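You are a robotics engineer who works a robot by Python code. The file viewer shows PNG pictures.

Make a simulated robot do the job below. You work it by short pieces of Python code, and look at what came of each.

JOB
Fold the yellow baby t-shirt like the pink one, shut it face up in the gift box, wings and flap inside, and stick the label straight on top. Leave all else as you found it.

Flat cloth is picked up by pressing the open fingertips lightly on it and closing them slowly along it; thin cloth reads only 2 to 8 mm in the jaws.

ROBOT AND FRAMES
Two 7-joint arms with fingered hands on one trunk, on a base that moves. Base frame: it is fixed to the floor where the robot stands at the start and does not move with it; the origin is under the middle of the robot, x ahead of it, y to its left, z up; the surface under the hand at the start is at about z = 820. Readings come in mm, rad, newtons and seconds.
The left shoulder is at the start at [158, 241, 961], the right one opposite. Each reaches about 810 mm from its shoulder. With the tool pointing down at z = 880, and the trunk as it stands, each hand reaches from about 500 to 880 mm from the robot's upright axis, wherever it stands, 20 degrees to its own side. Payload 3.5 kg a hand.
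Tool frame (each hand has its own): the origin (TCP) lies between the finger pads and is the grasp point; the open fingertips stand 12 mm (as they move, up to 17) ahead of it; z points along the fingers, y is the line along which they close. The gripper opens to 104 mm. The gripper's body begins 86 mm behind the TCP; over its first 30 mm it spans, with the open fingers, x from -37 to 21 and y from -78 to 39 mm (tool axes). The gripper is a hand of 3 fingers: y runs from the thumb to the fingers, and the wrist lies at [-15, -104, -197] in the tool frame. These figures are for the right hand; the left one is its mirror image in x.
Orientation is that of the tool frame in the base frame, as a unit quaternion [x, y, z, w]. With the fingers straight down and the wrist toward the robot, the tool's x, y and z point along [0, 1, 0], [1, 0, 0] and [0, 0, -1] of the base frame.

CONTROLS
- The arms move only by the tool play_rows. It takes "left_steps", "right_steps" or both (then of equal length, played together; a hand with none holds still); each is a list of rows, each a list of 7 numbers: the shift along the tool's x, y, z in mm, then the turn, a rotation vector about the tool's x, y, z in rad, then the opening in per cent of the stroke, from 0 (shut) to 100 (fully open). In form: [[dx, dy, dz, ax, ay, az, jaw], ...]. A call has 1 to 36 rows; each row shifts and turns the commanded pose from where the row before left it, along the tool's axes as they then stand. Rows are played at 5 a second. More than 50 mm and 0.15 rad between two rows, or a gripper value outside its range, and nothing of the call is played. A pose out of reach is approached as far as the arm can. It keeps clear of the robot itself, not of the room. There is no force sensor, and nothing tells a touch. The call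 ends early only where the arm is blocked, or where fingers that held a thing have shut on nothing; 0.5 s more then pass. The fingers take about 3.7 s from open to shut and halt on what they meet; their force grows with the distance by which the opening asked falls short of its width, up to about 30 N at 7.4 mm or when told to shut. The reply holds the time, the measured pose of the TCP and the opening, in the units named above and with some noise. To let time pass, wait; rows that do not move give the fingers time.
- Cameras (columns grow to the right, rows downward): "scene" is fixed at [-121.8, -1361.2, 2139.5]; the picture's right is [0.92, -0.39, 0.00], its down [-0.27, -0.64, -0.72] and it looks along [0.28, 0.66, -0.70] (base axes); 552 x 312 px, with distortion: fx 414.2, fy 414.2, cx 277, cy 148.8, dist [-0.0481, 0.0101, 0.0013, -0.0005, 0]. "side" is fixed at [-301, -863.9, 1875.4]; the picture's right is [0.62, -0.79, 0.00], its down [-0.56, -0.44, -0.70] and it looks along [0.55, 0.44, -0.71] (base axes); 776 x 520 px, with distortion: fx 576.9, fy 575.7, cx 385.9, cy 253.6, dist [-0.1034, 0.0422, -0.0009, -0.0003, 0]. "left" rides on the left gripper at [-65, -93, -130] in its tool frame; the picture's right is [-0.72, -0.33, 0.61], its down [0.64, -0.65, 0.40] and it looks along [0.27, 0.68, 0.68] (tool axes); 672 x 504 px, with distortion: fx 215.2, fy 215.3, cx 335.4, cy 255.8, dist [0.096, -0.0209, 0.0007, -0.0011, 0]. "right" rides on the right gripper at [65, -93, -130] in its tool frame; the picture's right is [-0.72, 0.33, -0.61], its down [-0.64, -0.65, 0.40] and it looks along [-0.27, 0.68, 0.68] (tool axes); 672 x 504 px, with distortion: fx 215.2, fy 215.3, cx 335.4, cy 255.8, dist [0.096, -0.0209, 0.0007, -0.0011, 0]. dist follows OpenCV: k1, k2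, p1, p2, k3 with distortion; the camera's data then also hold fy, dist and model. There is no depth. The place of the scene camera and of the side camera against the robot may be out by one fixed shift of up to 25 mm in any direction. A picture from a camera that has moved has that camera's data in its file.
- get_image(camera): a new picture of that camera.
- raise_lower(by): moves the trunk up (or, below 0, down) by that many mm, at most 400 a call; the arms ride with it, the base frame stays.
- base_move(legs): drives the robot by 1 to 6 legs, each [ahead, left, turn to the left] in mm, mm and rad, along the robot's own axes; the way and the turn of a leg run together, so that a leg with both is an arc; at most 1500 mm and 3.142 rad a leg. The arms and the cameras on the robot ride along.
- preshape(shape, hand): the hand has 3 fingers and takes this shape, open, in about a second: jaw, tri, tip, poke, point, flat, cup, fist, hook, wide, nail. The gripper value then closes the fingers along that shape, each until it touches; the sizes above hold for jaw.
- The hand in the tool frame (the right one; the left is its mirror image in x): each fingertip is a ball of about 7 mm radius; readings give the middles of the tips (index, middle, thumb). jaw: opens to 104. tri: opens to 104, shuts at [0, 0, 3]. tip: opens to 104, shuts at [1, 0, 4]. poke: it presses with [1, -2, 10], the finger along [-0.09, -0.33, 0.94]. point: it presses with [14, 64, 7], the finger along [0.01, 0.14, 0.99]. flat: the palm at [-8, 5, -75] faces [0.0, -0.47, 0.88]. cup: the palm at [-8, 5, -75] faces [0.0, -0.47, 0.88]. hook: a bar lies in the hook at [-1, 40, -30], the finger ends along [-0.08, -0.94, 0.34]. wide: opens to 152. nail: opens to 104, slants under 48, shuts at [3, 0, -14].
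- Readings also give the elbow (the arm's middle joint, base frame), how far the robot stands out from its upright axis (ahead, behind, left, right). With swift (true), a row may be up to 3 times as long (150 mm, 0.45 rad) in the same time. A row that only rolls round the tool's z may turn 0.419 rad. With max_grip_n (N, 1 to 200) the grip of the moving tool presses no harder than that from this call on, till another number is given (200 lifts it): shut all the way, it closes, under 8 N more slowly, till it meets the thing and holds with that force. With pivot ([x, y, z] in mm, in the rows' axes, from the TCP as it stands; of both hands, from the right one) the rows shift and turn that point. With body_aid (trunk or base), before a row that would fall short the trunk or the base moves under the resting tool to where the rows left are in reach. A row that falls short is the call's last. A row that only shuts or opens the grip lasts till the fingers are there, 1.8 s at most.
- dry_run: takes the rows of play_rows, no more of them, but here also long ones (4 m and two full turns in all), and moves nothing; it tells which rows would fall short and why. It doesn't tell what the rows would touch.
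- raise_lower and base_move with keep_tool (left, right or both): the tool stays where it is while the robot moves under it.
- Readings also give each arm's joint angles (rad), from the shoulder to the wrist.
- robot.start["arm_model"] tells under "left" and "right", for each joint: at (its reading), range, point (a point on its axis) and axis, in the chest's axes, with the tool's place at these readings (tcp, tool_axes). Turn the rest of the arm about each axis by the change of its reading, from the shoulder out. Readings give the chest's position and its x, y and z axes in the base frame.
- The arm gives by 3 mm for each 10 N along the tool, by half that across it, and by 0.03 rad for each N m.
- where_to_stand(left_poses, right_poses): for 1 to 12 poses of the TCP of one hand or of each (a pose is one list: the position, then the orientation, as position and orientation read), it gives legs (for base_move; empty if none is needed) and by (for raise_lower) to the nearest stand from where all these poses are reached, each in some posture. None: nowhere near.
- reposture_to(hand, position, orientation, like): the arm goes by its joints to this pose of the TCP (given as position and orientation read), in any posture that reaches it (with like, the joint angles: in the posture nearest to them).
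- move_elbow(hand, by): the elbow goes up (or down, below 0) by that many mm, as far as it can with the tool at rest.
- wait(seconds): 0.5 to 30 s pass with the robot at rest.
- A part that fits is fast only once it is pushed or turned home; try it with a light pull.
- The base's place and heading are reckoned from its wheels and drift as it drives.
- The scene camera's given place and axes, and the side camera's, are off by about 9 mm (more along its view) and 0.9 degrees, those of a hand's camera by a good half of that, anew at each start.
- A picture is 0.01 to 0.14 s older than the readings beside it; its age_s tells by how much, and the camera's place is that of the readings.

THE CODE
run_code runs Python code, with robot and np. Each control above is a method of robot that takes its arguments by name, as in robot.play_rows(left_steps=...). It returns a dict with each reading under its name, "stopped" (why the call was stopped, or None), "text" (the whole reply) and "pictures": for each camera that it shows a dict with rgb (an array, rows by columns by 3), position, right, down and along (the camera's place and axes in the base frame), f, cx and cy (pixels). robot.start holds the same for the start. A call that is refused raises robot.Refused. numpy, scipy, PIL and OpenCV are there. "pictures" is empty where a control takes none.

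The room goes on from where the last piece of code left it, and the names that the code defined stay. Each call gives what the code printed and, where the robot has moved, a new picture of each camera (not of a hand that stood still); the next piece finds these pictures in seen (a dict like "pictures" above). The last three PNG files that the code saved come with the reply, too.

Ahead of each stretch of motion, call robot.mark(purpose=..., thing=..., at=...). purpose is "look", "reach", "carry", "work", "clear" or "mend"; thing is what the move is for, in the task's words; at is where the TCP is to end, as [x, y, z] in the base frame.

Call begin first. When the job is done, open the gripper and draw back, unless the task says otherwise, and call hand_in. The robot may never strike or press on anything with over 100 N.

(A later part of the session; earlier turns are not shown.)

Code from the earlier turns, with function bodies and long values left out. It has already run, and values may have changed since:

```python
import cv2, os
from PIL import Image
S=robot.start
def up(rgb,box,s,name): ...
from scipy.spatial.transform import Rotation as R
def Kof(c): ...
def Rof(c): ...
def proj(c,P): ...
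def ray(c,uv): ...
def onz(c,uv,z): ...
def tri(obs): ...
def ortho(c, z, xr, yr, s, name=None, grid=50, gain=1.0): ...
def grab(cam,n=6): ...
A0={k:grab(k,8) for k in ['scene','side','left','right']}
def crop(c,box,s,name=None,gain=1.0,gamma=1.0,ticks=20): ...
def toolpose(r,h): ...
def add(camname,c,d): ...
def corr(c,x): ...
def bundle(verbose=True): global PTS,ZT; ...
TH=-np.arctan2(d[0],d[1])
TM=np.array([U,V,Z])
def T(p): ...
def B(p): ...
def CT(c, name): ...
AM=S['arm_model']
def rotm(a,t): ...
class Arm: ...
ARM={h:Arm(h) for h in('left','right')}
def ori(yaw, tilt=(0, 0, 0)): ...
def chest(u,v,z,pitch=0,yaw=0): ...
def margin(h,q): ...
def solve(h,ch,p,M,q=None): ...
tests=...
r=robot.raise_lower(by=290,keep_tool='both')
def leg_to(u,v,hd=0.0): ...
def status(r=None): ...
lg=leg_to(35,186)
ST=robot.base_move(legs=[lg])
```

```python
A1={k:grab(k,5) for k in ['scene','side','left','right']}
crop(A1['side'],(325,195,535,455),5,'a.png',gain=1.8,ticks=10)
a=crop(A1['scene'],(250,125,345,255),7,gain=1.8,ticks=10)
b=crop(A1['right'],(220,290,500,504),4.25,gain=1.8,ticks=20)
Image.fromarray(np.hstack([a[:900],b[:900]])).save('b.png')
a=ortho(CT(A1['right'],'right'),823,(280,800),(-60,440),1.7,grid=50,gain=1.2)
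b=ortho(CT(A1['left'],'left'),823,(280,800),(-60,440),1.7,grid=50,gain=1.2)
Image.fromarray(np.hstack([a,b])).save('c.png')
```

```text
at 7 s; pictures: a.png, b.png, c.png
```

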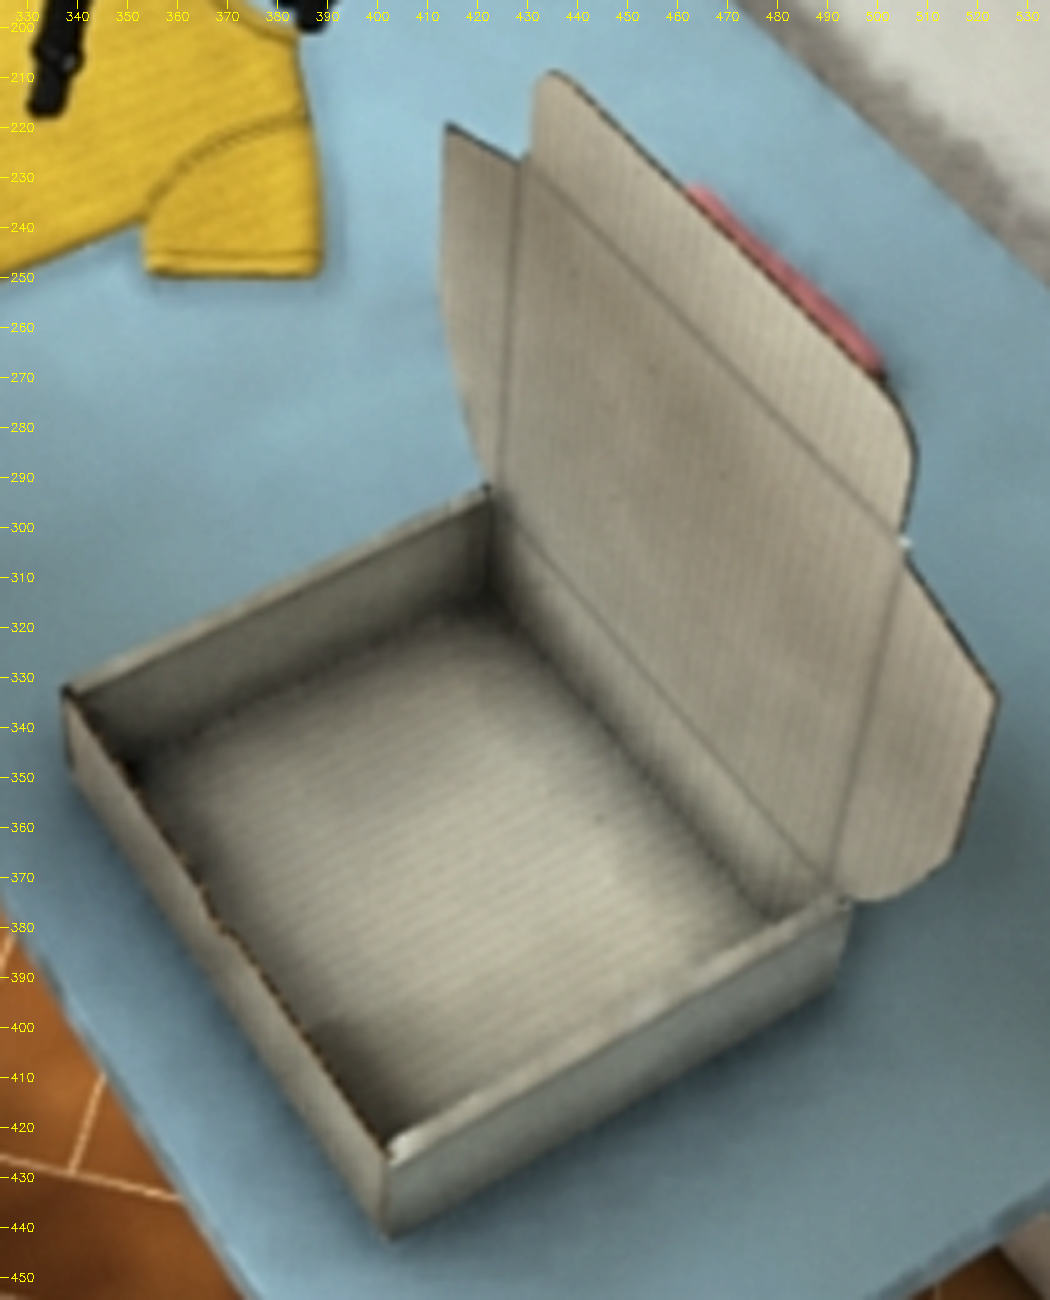

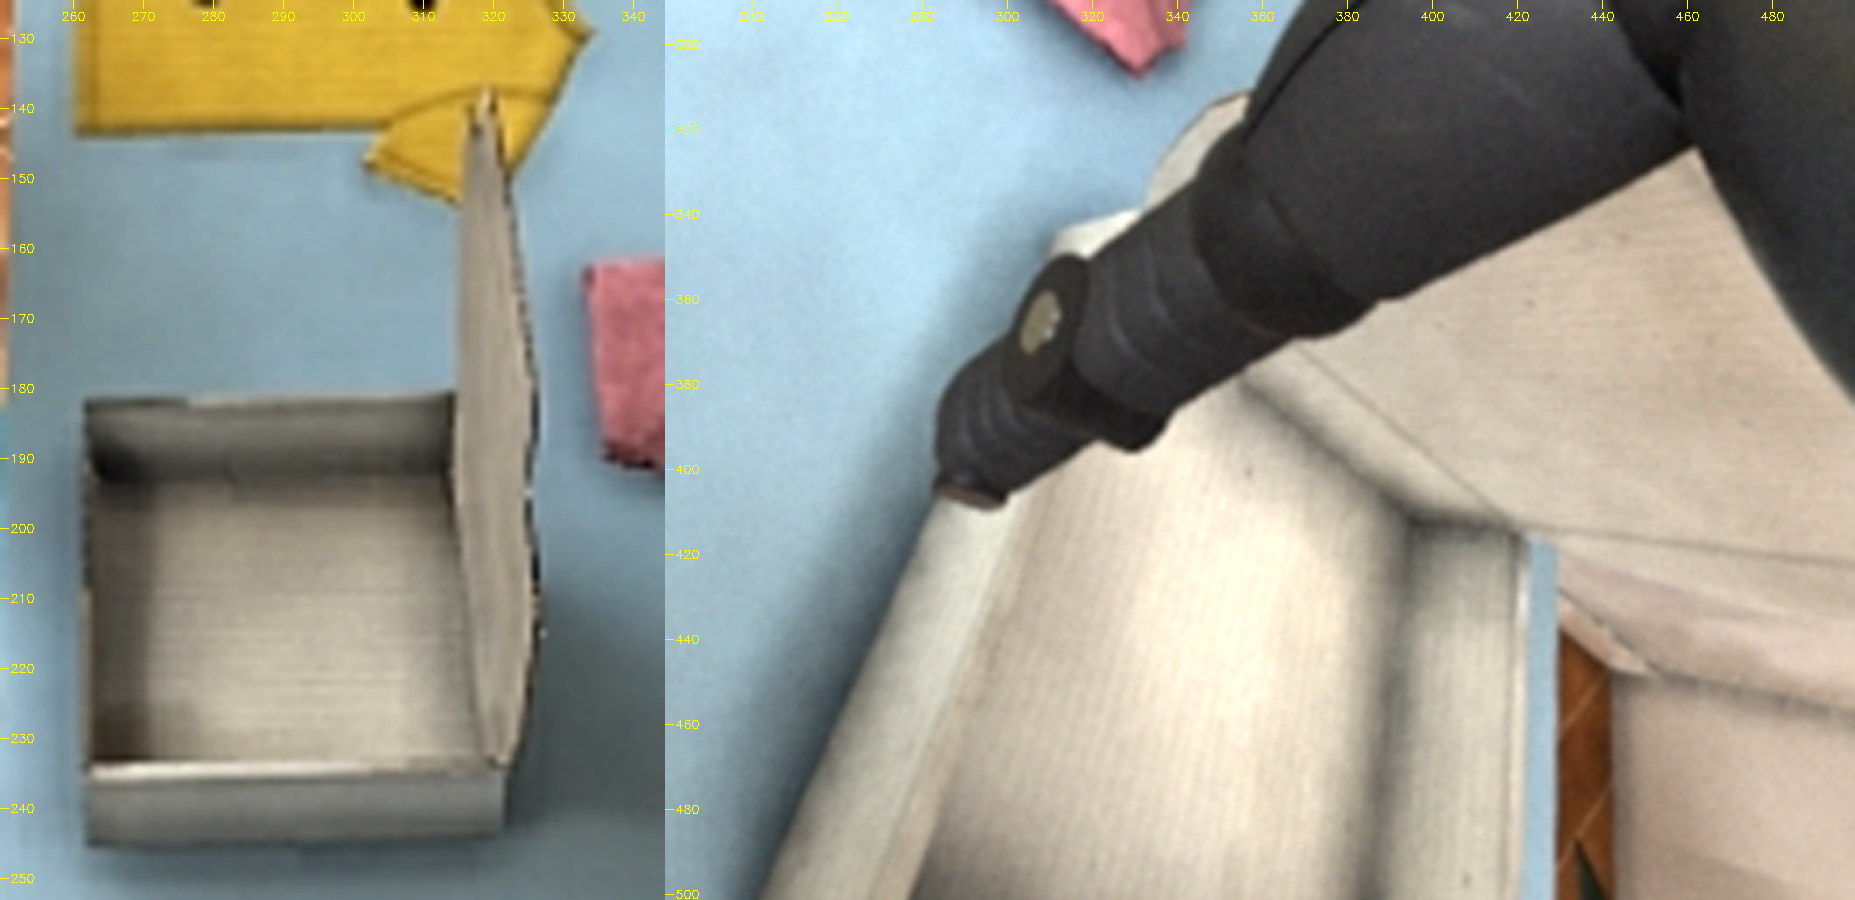

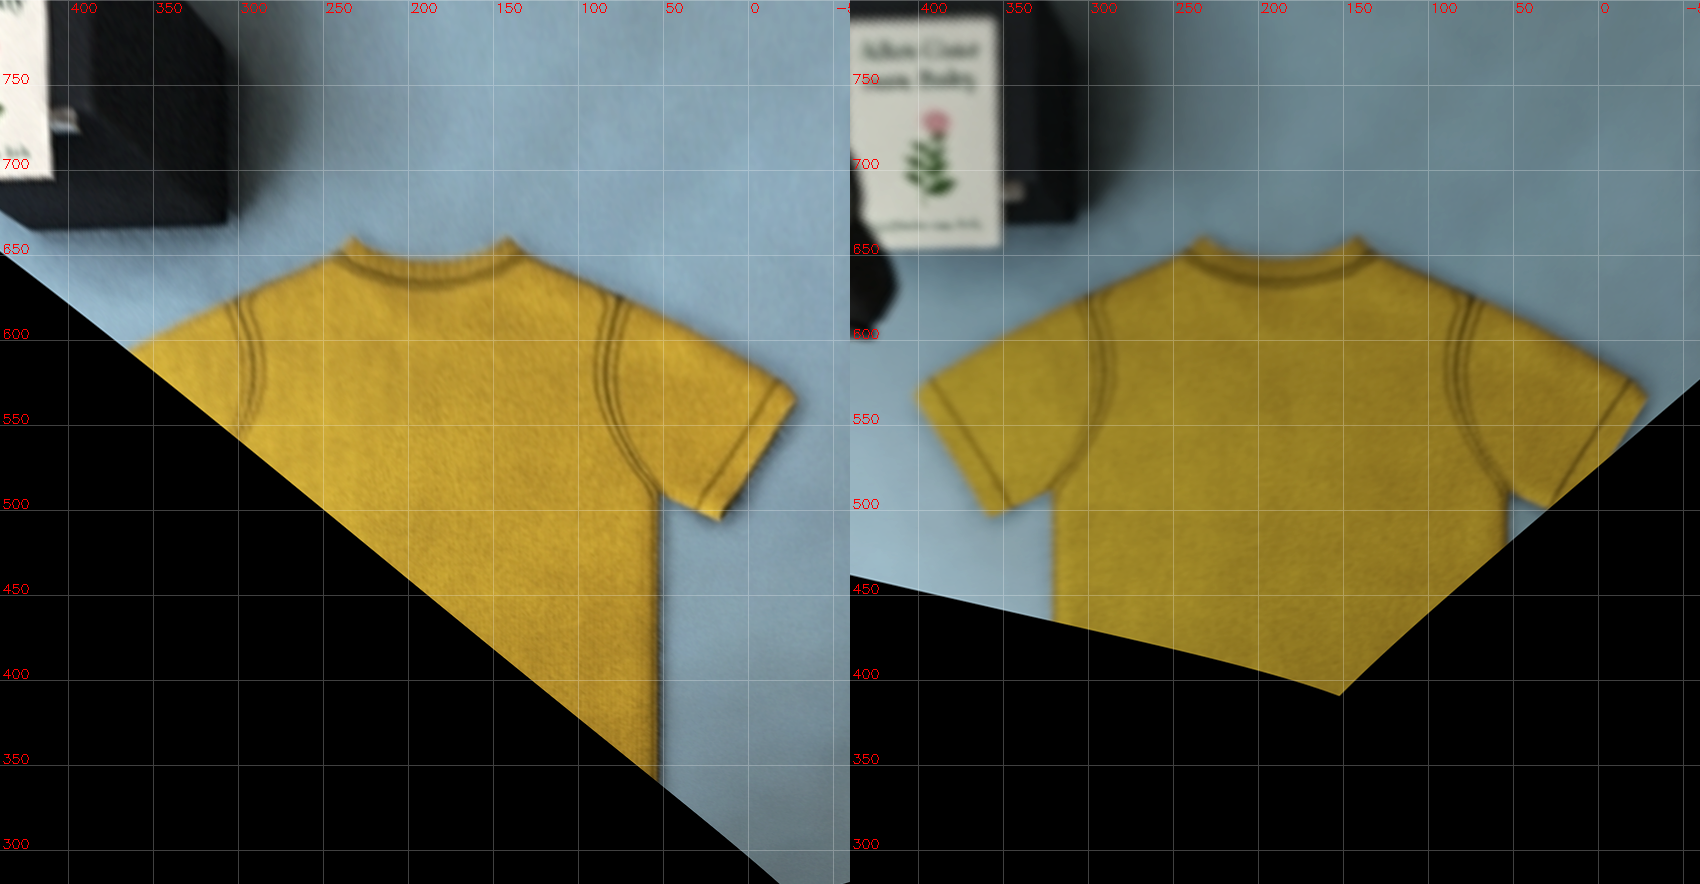

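```python
from scipy.spatial.transform import Slerp
from scipy.interpolate import CubicSpline, PchipInterpolator
def cur(h,r=None):
    p,M=toolpose(r or ST,h); return T(p),TM@M
CMD={h:[*cur(h),100.0] for h in('left','right')}
TIPS=[]
def rows_of(h,poses):
    p,M,j=CMD[h]; out=[]
    for p2,M2,j2 in poses:
        out.append([*(M.T@(np.array(p2,float)-p)).tolist(),*R.from_matrix(M.T@M2).as_rotvec().tolist(),float(np.clip(j2,0,100))]); p,M=np.array(p2,float),M2
    return out
def path(h,wps,n,ease=True,start=None):
    # wps: list of (p,M,jaw[,t]); smooth curve from the commanded pose through them, n rows
    st=start or CMD[h]
    pts=[st[0]]+[np.array(w[0],float) for w in wps]; Ms=[st[1]]+[w[1] for w in wps]; js=[st[2]]+[w[2] for w in wps]
    if all(len(w)>3 for w in wps): t=np.array([0]+[w[3] for w in wps],float)
    else: t=np.r_[0,np.cumsum([max(np.linalg.norm(pts[i+1]-pts[i]),300*R.from_matrix(Ms[i].T@Ms[i+1]).magnitude(),1) for i in range(len(wps))])]
    t/=t[-1]; s=np.arange(1,n+1)/n
    if ease: s=0.5*s+0.5*(3*s*s-2*s**3)
    s=np.clip(s,0,1)
    P=PchipInterpolator(t,np.array(pts))(s); Q=Slerp(t,R.from_matrix(np.array(Ms)))(s).as_matrix(); J=np.interp(s,t,js)
    return [(P[i],Q[i],J[i]) for i in range(n)]
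def hold(h,n,j=None,start=None):
    st=start or CMD[h]; return [(st[0],st[1],st[2] if j is None else j)]*n
def steps(L,Rr):
    kw={}
    if L: kw['left_steps']=rows_of('left',L)
    if Rr: kw['right_steps']=rows_of('right',Rr)
    return kw
def dry(L=None,Rr=None):
    kw=steps(L,Rr)
    for k,v in kw.items():
        v=np.array(v); print(k,len(v),'max step',np.linalg.norm(v[:,:3],axis=1).max().round(1),np.linalg.norm(v[:,3:6],axis=1).max().round(3))
    r=robot.dry_run(**kw); print(r['text']); return r
def play(L=None,Rr=None,quiet=False,**kw):
    global ST
    r=robot.play_rows(**steps(L,Rr),**kw); ST=r
    for h,ps in(('left',L),('right',Rr)):
        if ps: CMD[h]=[np.array(ps[-1][0],float),ps[-1][1],ps[-1][2]]
        p,M=cur(h); TIPS.append((h,r[h+'_shape'],r[h+'_gripper_width'],r[h+'_fingertips']))
        if ps and not quiet: print(h,'err',(p-CMD[h][0]).round(1),np.degrees(R.from_matrix(M@CMD[h][1].T).as_rotvec()).round(1))
    if r['stopped']: print('STOPPED',r['stopped'],r['text'])
    if not quiet: status()
    return r
def sync(h):
    CMD[h][0],CMD[h][1]=cur(h)
L=path('left',[((570,345,960),ori(-75),40),((558,368,850),ori(-90),36)],18)
Rr=path('right',[((360,230,940),ori(75),36),((336,304,850),ori(90),30)],18)
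dry(L,Rr)
```

```text
left_steps 18 max step 26.7 0.118
right_steps 18 max step 34.0 0.117
every row is in reach
left fingertips at the last pose, as now bent (base frame): [[626.0, 93.0, 847.0], [642.0, 86.0, 846.0], [674.0, 200.0, 848.0]]
right fingertips at the last pose, as now bent (base frame): [[437.0, 220.0, 847.0], [453.0, 215.0, 846.0], [401.0, 109.0, 848.0]]
at 7 s; pictures: scene, side
```

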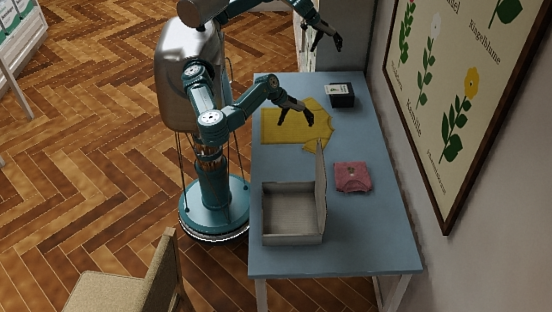

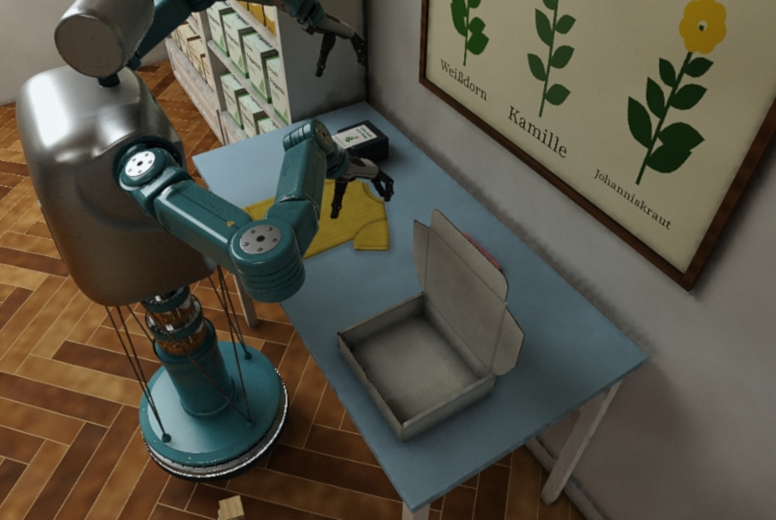

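```python
robot.mark(purpose='reach',thing='left sleeve and left hem corner of the yellow t-shirt',at=B([558,368,831]).round().tolist())
play(L,Rr)
```

```text
left err [0.1 0.2 0.4] [ 0.2  0.  -0.1]
right err [0.1 0.1 0.8] [ 0.2  0.2 -0.2]
t 10.7 stopped None base [ 35.  180.5] 0.5 chest [  68.  184. 1258.]
  left [558.1 368.2 850.4] y [-0. -1. -0.] z [-0.  0. -1.] w 37.4 tips [[-5.8, 26.3, 4.1], [10.2, 26.3, 4.4], [0.7, -26.8, 2.7]] q [ 1.21  0.57 -1.47  1.03  1.98 -1.04 -1.38] elb [ 327.  567. 1142.]
  right [336.1 304.1 850.8] y [0. 1. 0.] z [-0.  0. -1.] w 31.7 tips [[6.1, 22.9, 3.5], [-10.7, 23.5, 3.7], [0.2, -23.1, 2.6]] q [ 1.45  0.06 -2.07  1.73  0.94 -0.5   0.47] elb [ 384.  -46. 1178.]
at 11 s; pictures: scene, right, left, side
```

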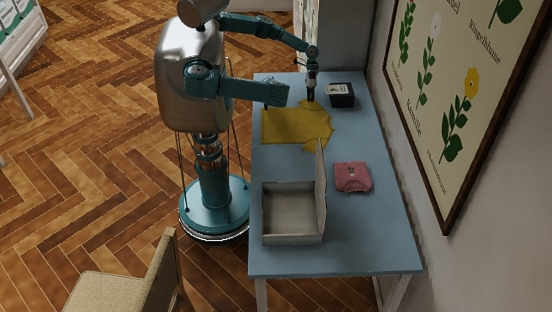

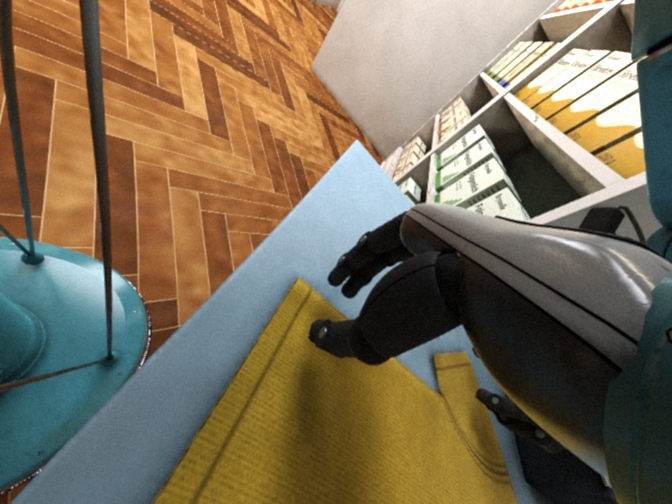

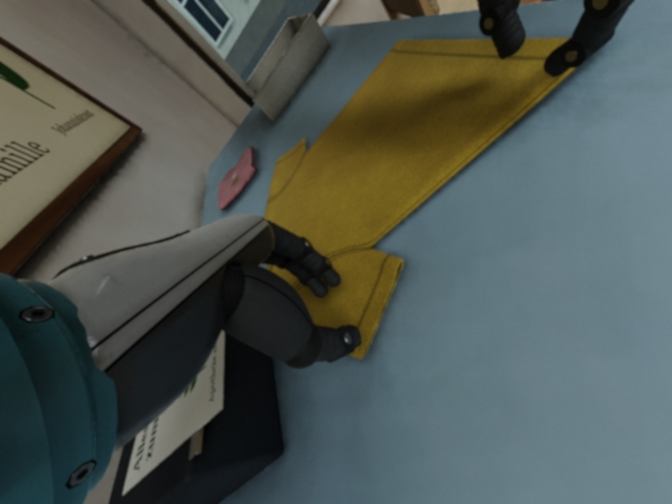

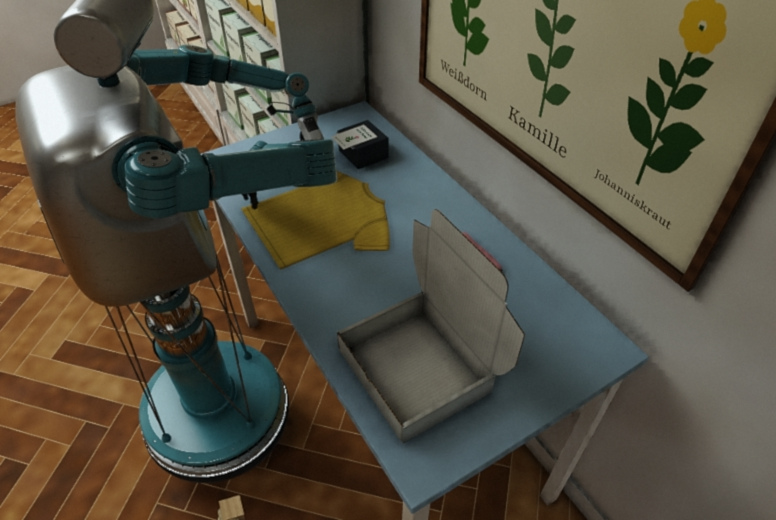

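```python
def tipsT(h,r=None):
    r=r or ST; p,M=cur(h,r); return np.array([p+M@np.array(t) for t in r[h+'_fingertips']])
def markp(im,P,xr,yr,s,col=(255,0,255),rad=7):
    for p in np.atleast_2d(P): cv2.circle(im,(int((yr[1]-p[1])*s),int((xr[1]-p[0])*s)),int(rad*s),col,1)
    return im
G={k:grab(k,3) for k in('left','right')}
a=markp(ortho(CT(G['right'],'right'),823,(280,420),(220,360),5,grid=20,gain=1.3),tipsT('right'),(280,420),(220,360),5)
b=markp(ortho(CT(G['left'],'left'),823,(480,620),(290,430),5,grid=20,gain=1.3),tipsT('left'),(480,620),(290,430),5)
Image.fromarray(np.hstack([a,b])).save('a.png')
a=crop(G['left'],(280,220,440,380),5,gain=1.6); b=crop(G['right'],(260,230,420,390),5,gain=1.6)
for im,c,h,x0,y0 in((a,G['left'],'left',280,220),(b,G['right'],'right',260,230)):
    for uv in proj(CT(c,h),tipsT(h)): cv2.circle(im,(int((uv[0]-x0+.5)*5),int((uv[1]-y0+.5)*5)),4,(255,0,255),-1)
Image.fromarray(np.hstack([a,b])).save('b.png')
```

```text
at 11 s; pictures: a.png, b.png
```

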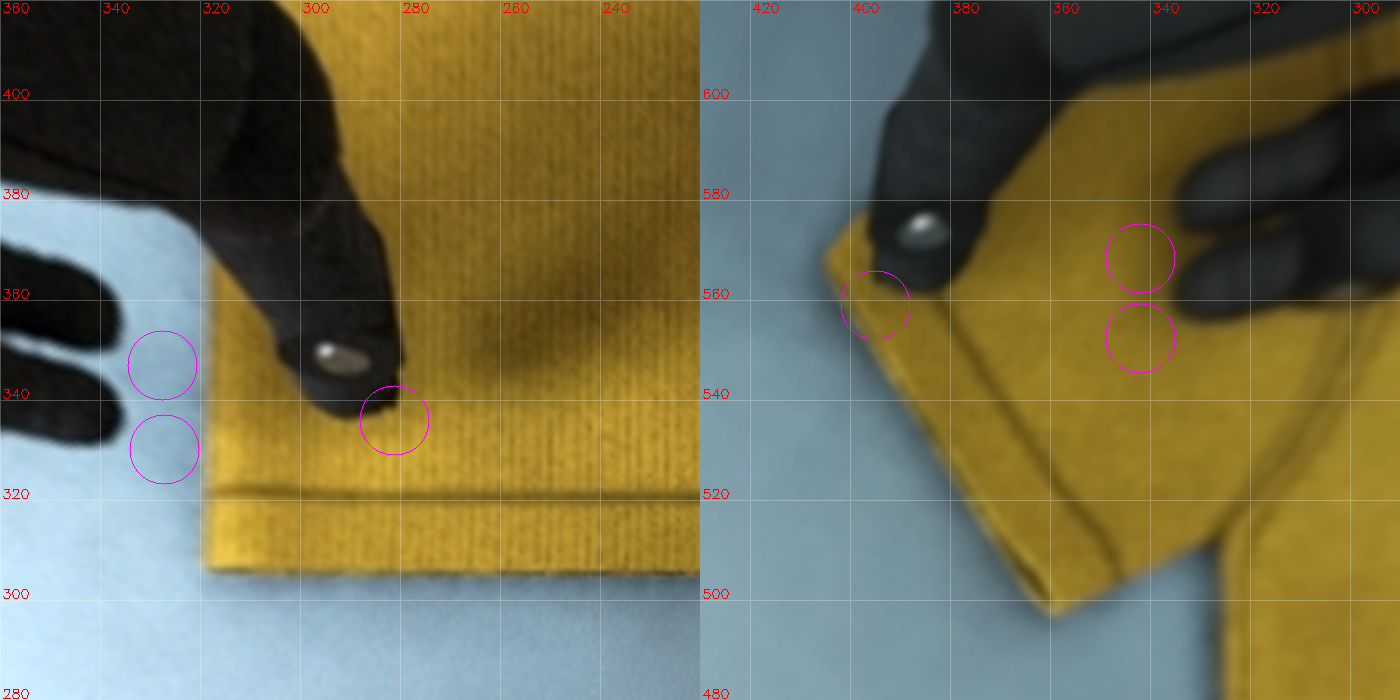

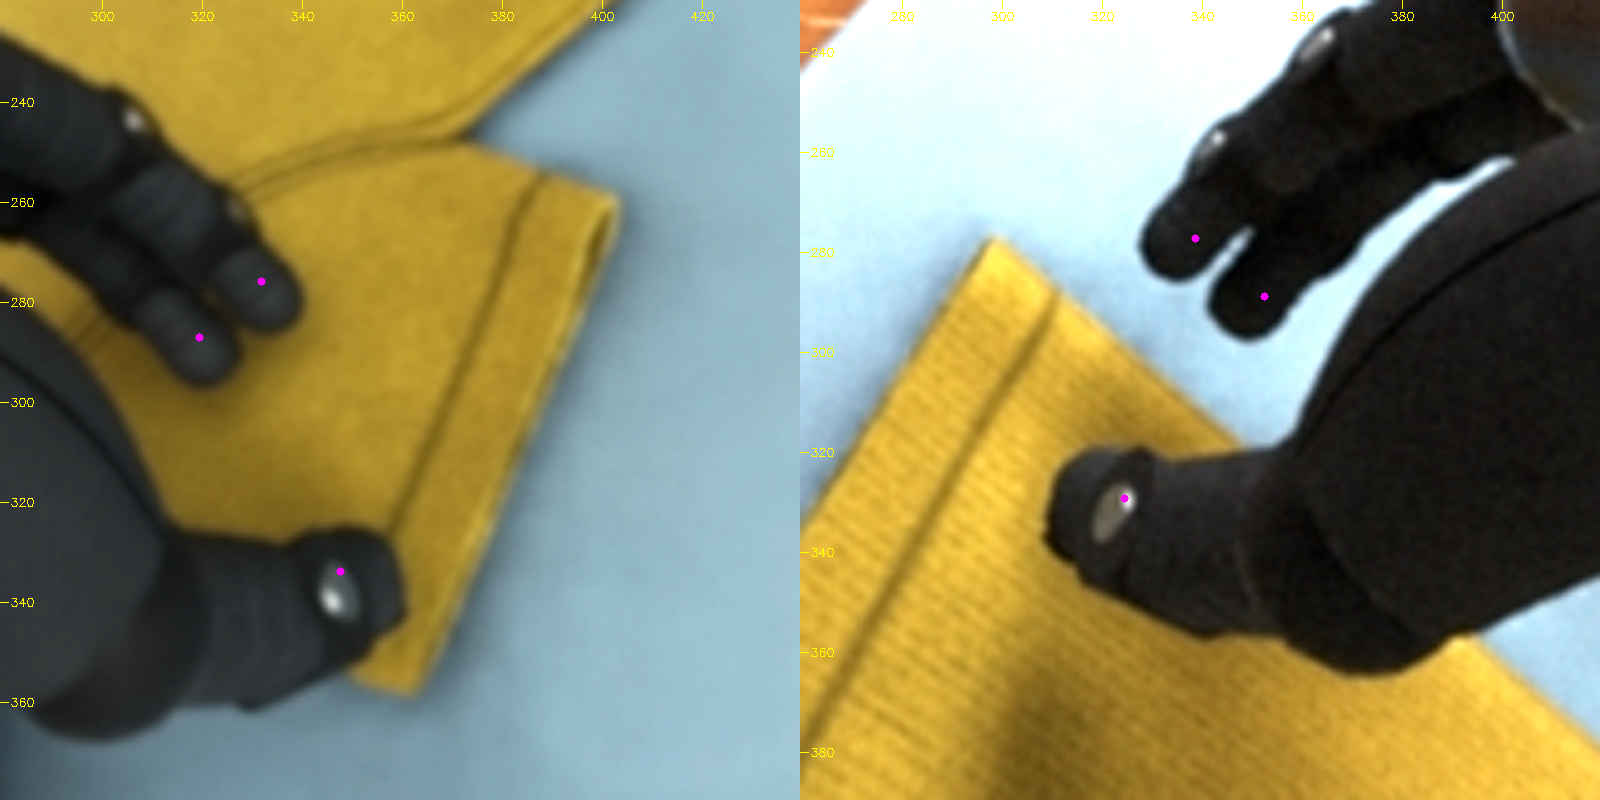

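```python
L=path('left',[((560,366,836),ori(-90),36),((560,366,832),ori(-90),36)],5)
Rr=path('right',[((331,302.5,835),ori(90),30),((331,302.5,831),ori(90),30)],5)
play(L,Rr)
G={k:grab(k,2) for k in('left','right')}
def closeup(name='a.png',gain=1.6,s=4,n=2):
    global G
    G={k:grab(k,n) for k in('left','right')}
    a=crop(G['left'],(260,200,480,420),s,gain=gain); b=crop(G['right'],(200,200,420,420),s,gain=gain)
    Image.fromarray(np.hstack([a,b])).save(name)
closeup()
```

```text
left err [0.6 0.1 1.8] [0.2 0.  0. ]
right err [0.1 0.2 2.1] [ 0.2  0.2 -0.3]
t 11.8 stopped None base [ 35.1 180.6] 0.5 chest [  68.  184. 1258.]
  left [560.6 366.1 833.8] y [ 0. -1. -0.] z [-0.  0. -1.] w 37.7 tips [[-5.8, 26.3, 4.1], [10.2, 26.3, 4.4], [0.7, -26.8, 2.7]] q [ 1.2   0.53 -1.5   0.96  2.02 -1.02 -1.44] elb [ 330.  556. 1135.]
  right [331.1 302.7 833.1] y [0.01 1.   0.  ] z [-0.  0. -1.] w 31.7 tips [[6.1, 22.9, 3.5], [-10.7, 23.5, 3.7], [-0.6, -23.4, 3.6]] q [ 1.39  0.06 -2.08  1.71  0.88 -0.5   0.48] elb [ 380.  -47. 1162.]
at 12 s; pictures: scene, right, left, side, a.png
```

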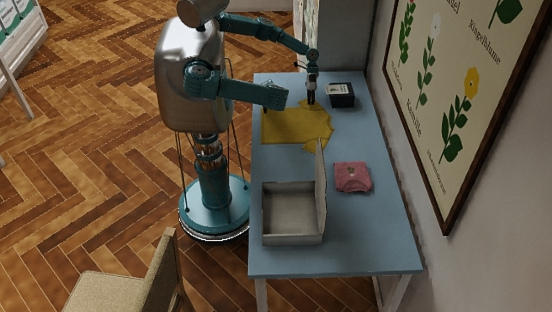

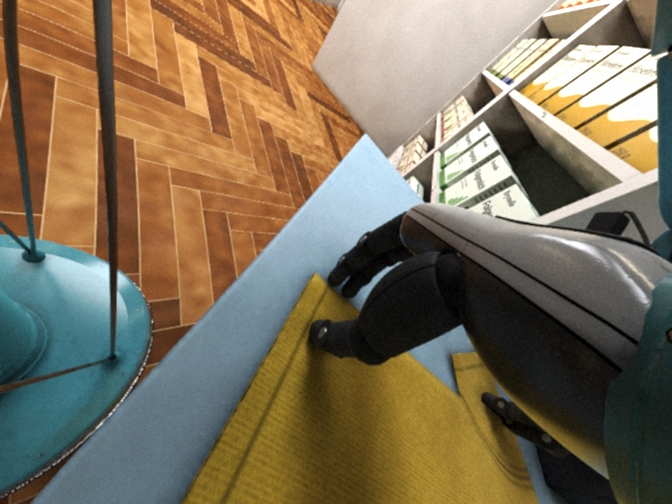

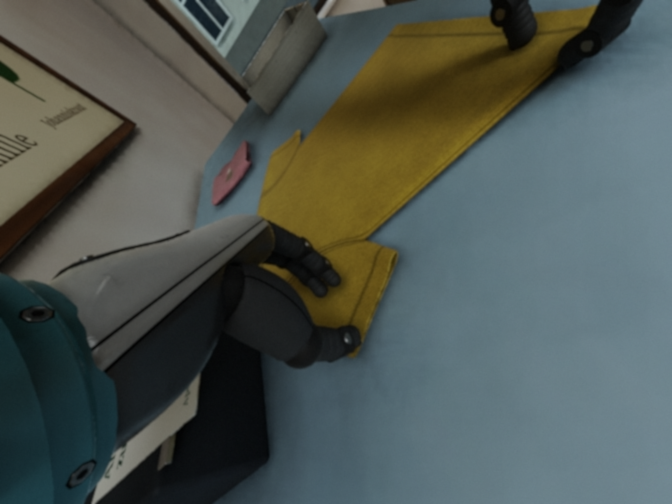

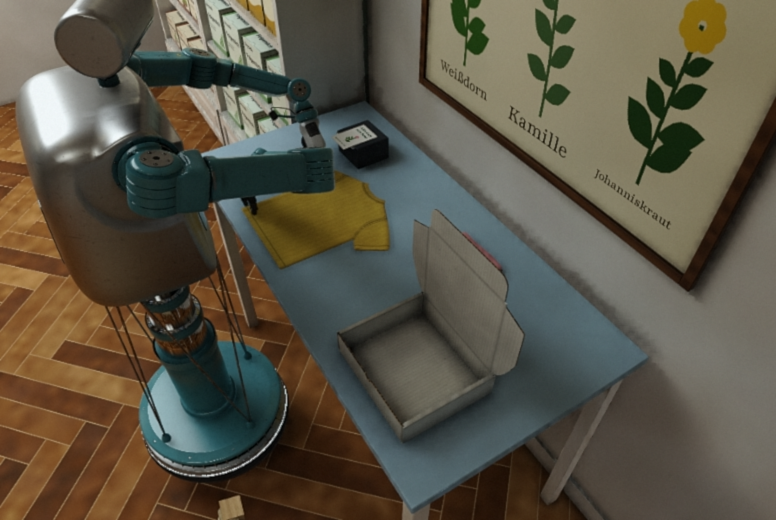

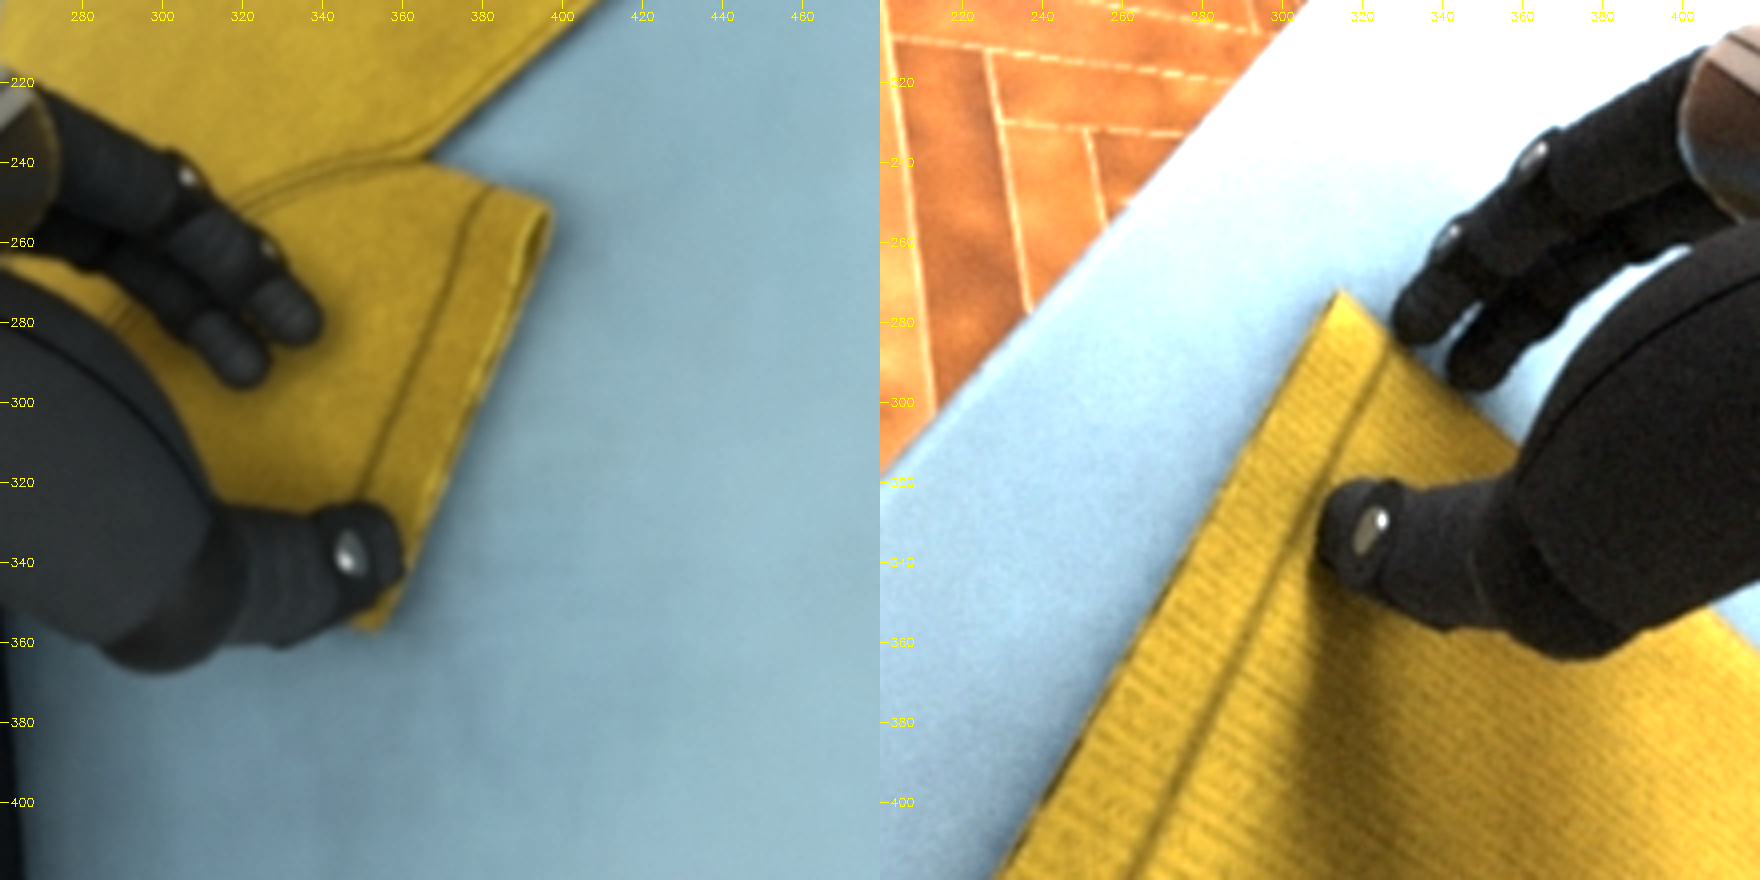

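```python
robot.mark(purpose='work',thing='pinch the left sleeve and hem corner of the yellow t-shirt',at=B([560,350,832]).round().tolist())
L=path('left',[((560,366,831.5),ori(-90),36,1),((560,357.7,831.5),ori(-90),20,5)],5,ease=False)
Rr=path('right',[((331,302.5,829.8),ori(90,(-3,0,0)),30,1),((331,294.7,829.8),ori(90,(-3,0,0)),15,5)],5,ease=False)
play(L,Rr); closeup(gain=1.3)
```

```text
left err [0.8 0.1 1.3] [0.2 0.  0. ]
right err [0.4 0.3 1.4] [ 0.2  0.1 -0.3]
t 13.5 stopped None base [ 35.1 180.6] 0.5 chest [  68.  184. 1258.]
  left [560.8 357.8 832.8] y [ 0. -1. -0.] z [-0.  0. -1.] w 16.1 tips [[-5.8, 10.8, 3.1], [10.9, 14.2, 2.6], [-1.3, -11.1, 2.0]] q [ 1.2   0.52 -1.5   0.96  2.01 -1.01 -1.42] elb [ 332.  551. 1135.]
  right [331.4 295.  831.2] y [ 0.01  1.   -0.05] z [-0.   -0.05 -1.  ] w 11.8 tips [[6.6, 10.5, 2.1], [-11.1, 10.6, 2.5], [0.7, -6.3, 1.2]] q [ 1.39  0.06 -2.07  1.7   0.94 -0.55  0.43] elb [ 379.  -46. 1163.]
at 14 s; pictures: scene, right, left, side, a.png
```

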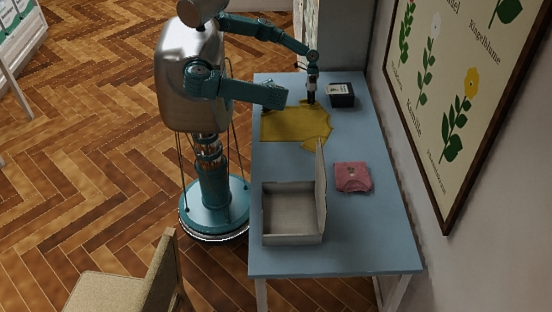

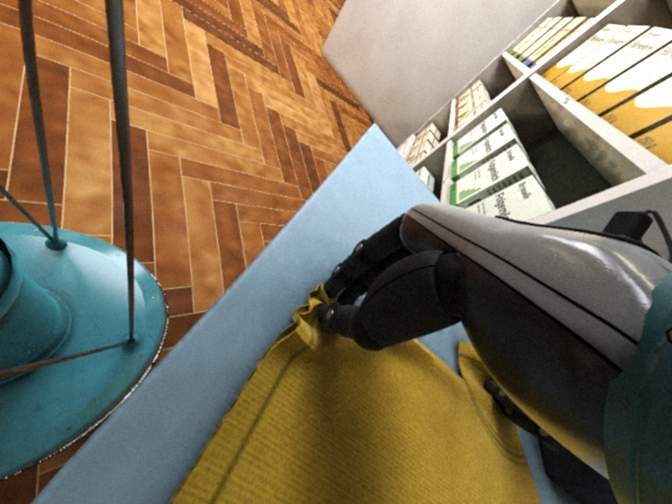

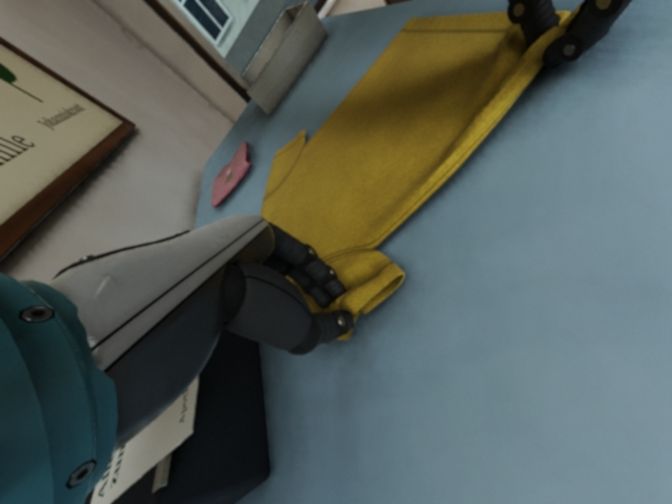

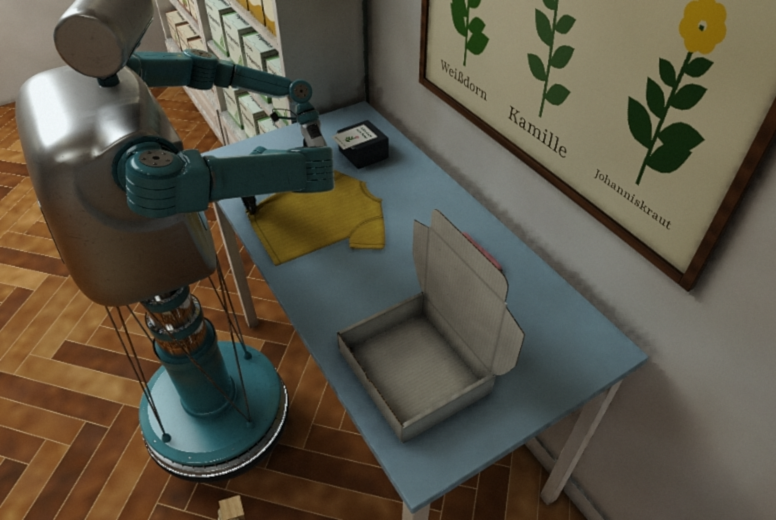

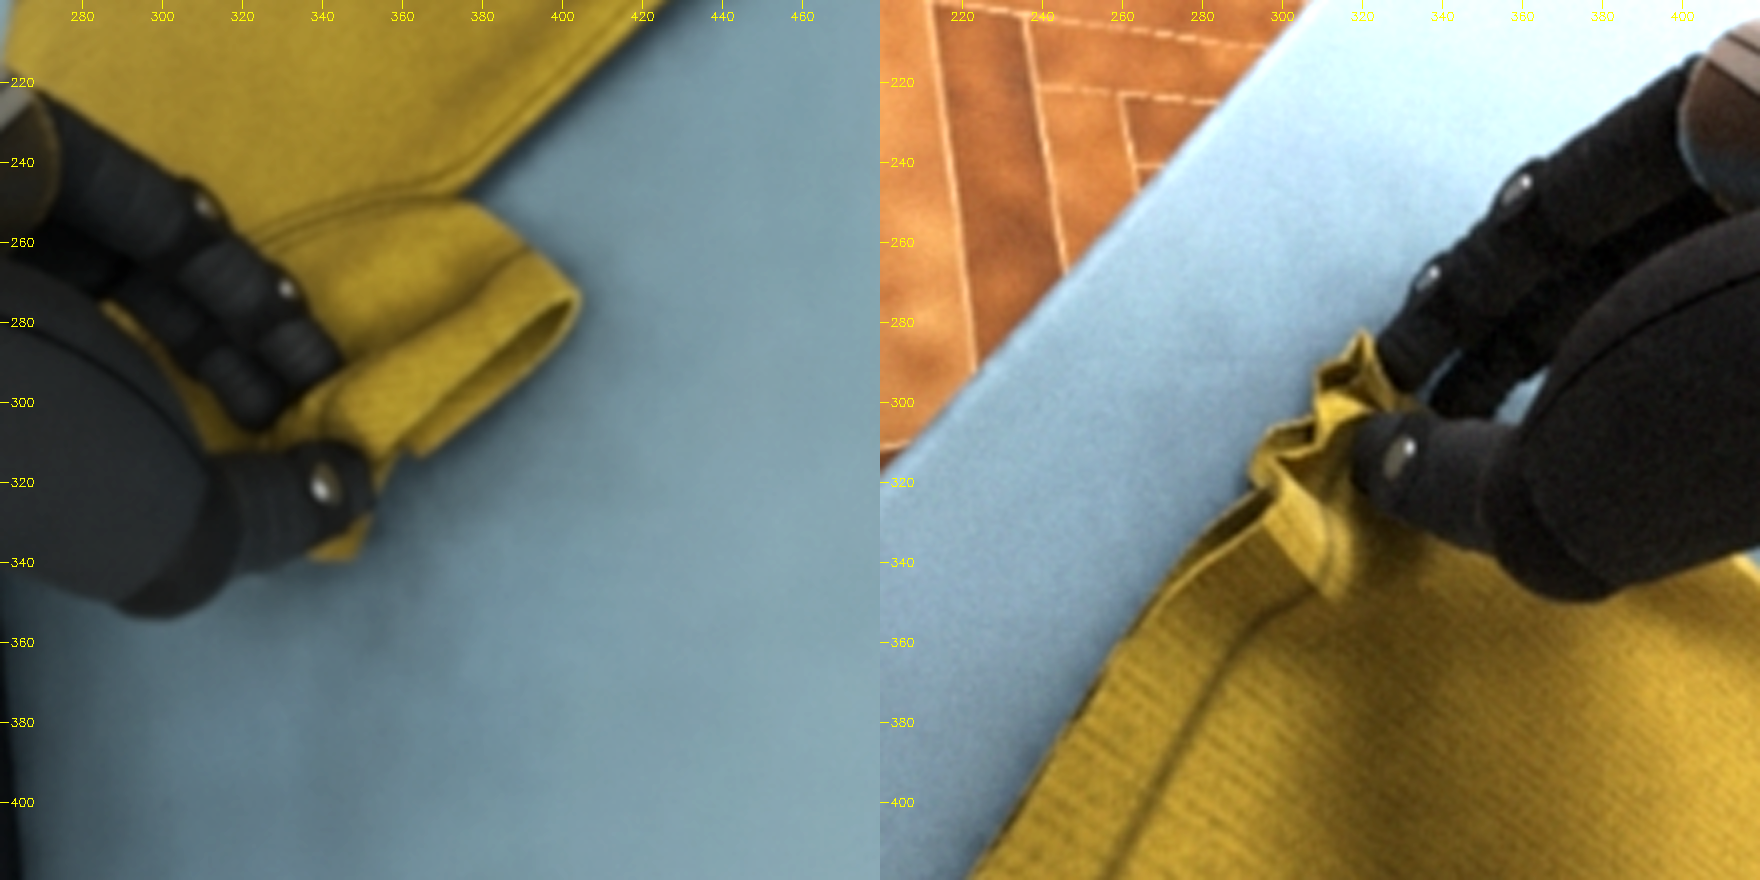

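```python
L=path('left',[((560,353,831.5),ori(-90),0,3),((560,353,831.5),ori(-90),0,5),((560,349,848),ori(-90),0,8)],8,ease=False)
Rr=path('right',[((331,292,829.8),ori(90,(-3,0,0)),0,3),((331,292,829.8),ori(90,(-3,0,0)),0,5),((331,288,842),ori(90,(0,0,0)),0,8)],8,ease=False)
play(L,Rr); closeup(gain=1.3)
def top(name='b.png',xr=(270,700),yr=(-60,440),z=824,s=1.7,n=3,cams=('scene','side'),grid=50):
    ims=[]
    for k in cams:
        G[k]=grab(k,n); ims.append(ortho(CT(G[k],k),z,xr,yr,s,grid=grid,gain=1.4))
    Image.fromarray(np.hstack(ims)).save(name)
top(); top('c.png',cams=('left','right'))
```

```text
left err [-0.1  0.8  0.3] [0.3 0.1 0. ]
right err [-0.2 -0.7  0.8] [-0.1 -0.   0. ]
t 16.4 stopped None base [ 35.  180.6] 0.5 chest [  68.  184. 1258.]
  left [559.9 349.8 848.3] y [ 0.   -1.   -0.01] z [-0.    0.01 -1.  ] w 1.4 tips [[-7.1, 7.1, 4.0], [10.7, 4.7, 2.0], [-0.2, -4.9, 0.4]] q [ 1.22  0.53 -1.5   1.03  1.98 -1.01 -1.36] elb [ 333.  557. 1142.]
  right [330.8 287.3 842.8] y [-0.  1. -0.] z [ 0. -0. -1.] w 4.3 tips [[4.9, 8.2, 2.5], [-9.8, 6.2, 1.8], [-1.2, -3.9, 0.6]] q [ 1.4   0.13 -2.05  1.78  0.89 -0.54  0.44] elb [ 379.  -66. 1164.]
at 16 s; pictures: scene, right, left, side, a.png, b.png, c.png
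```

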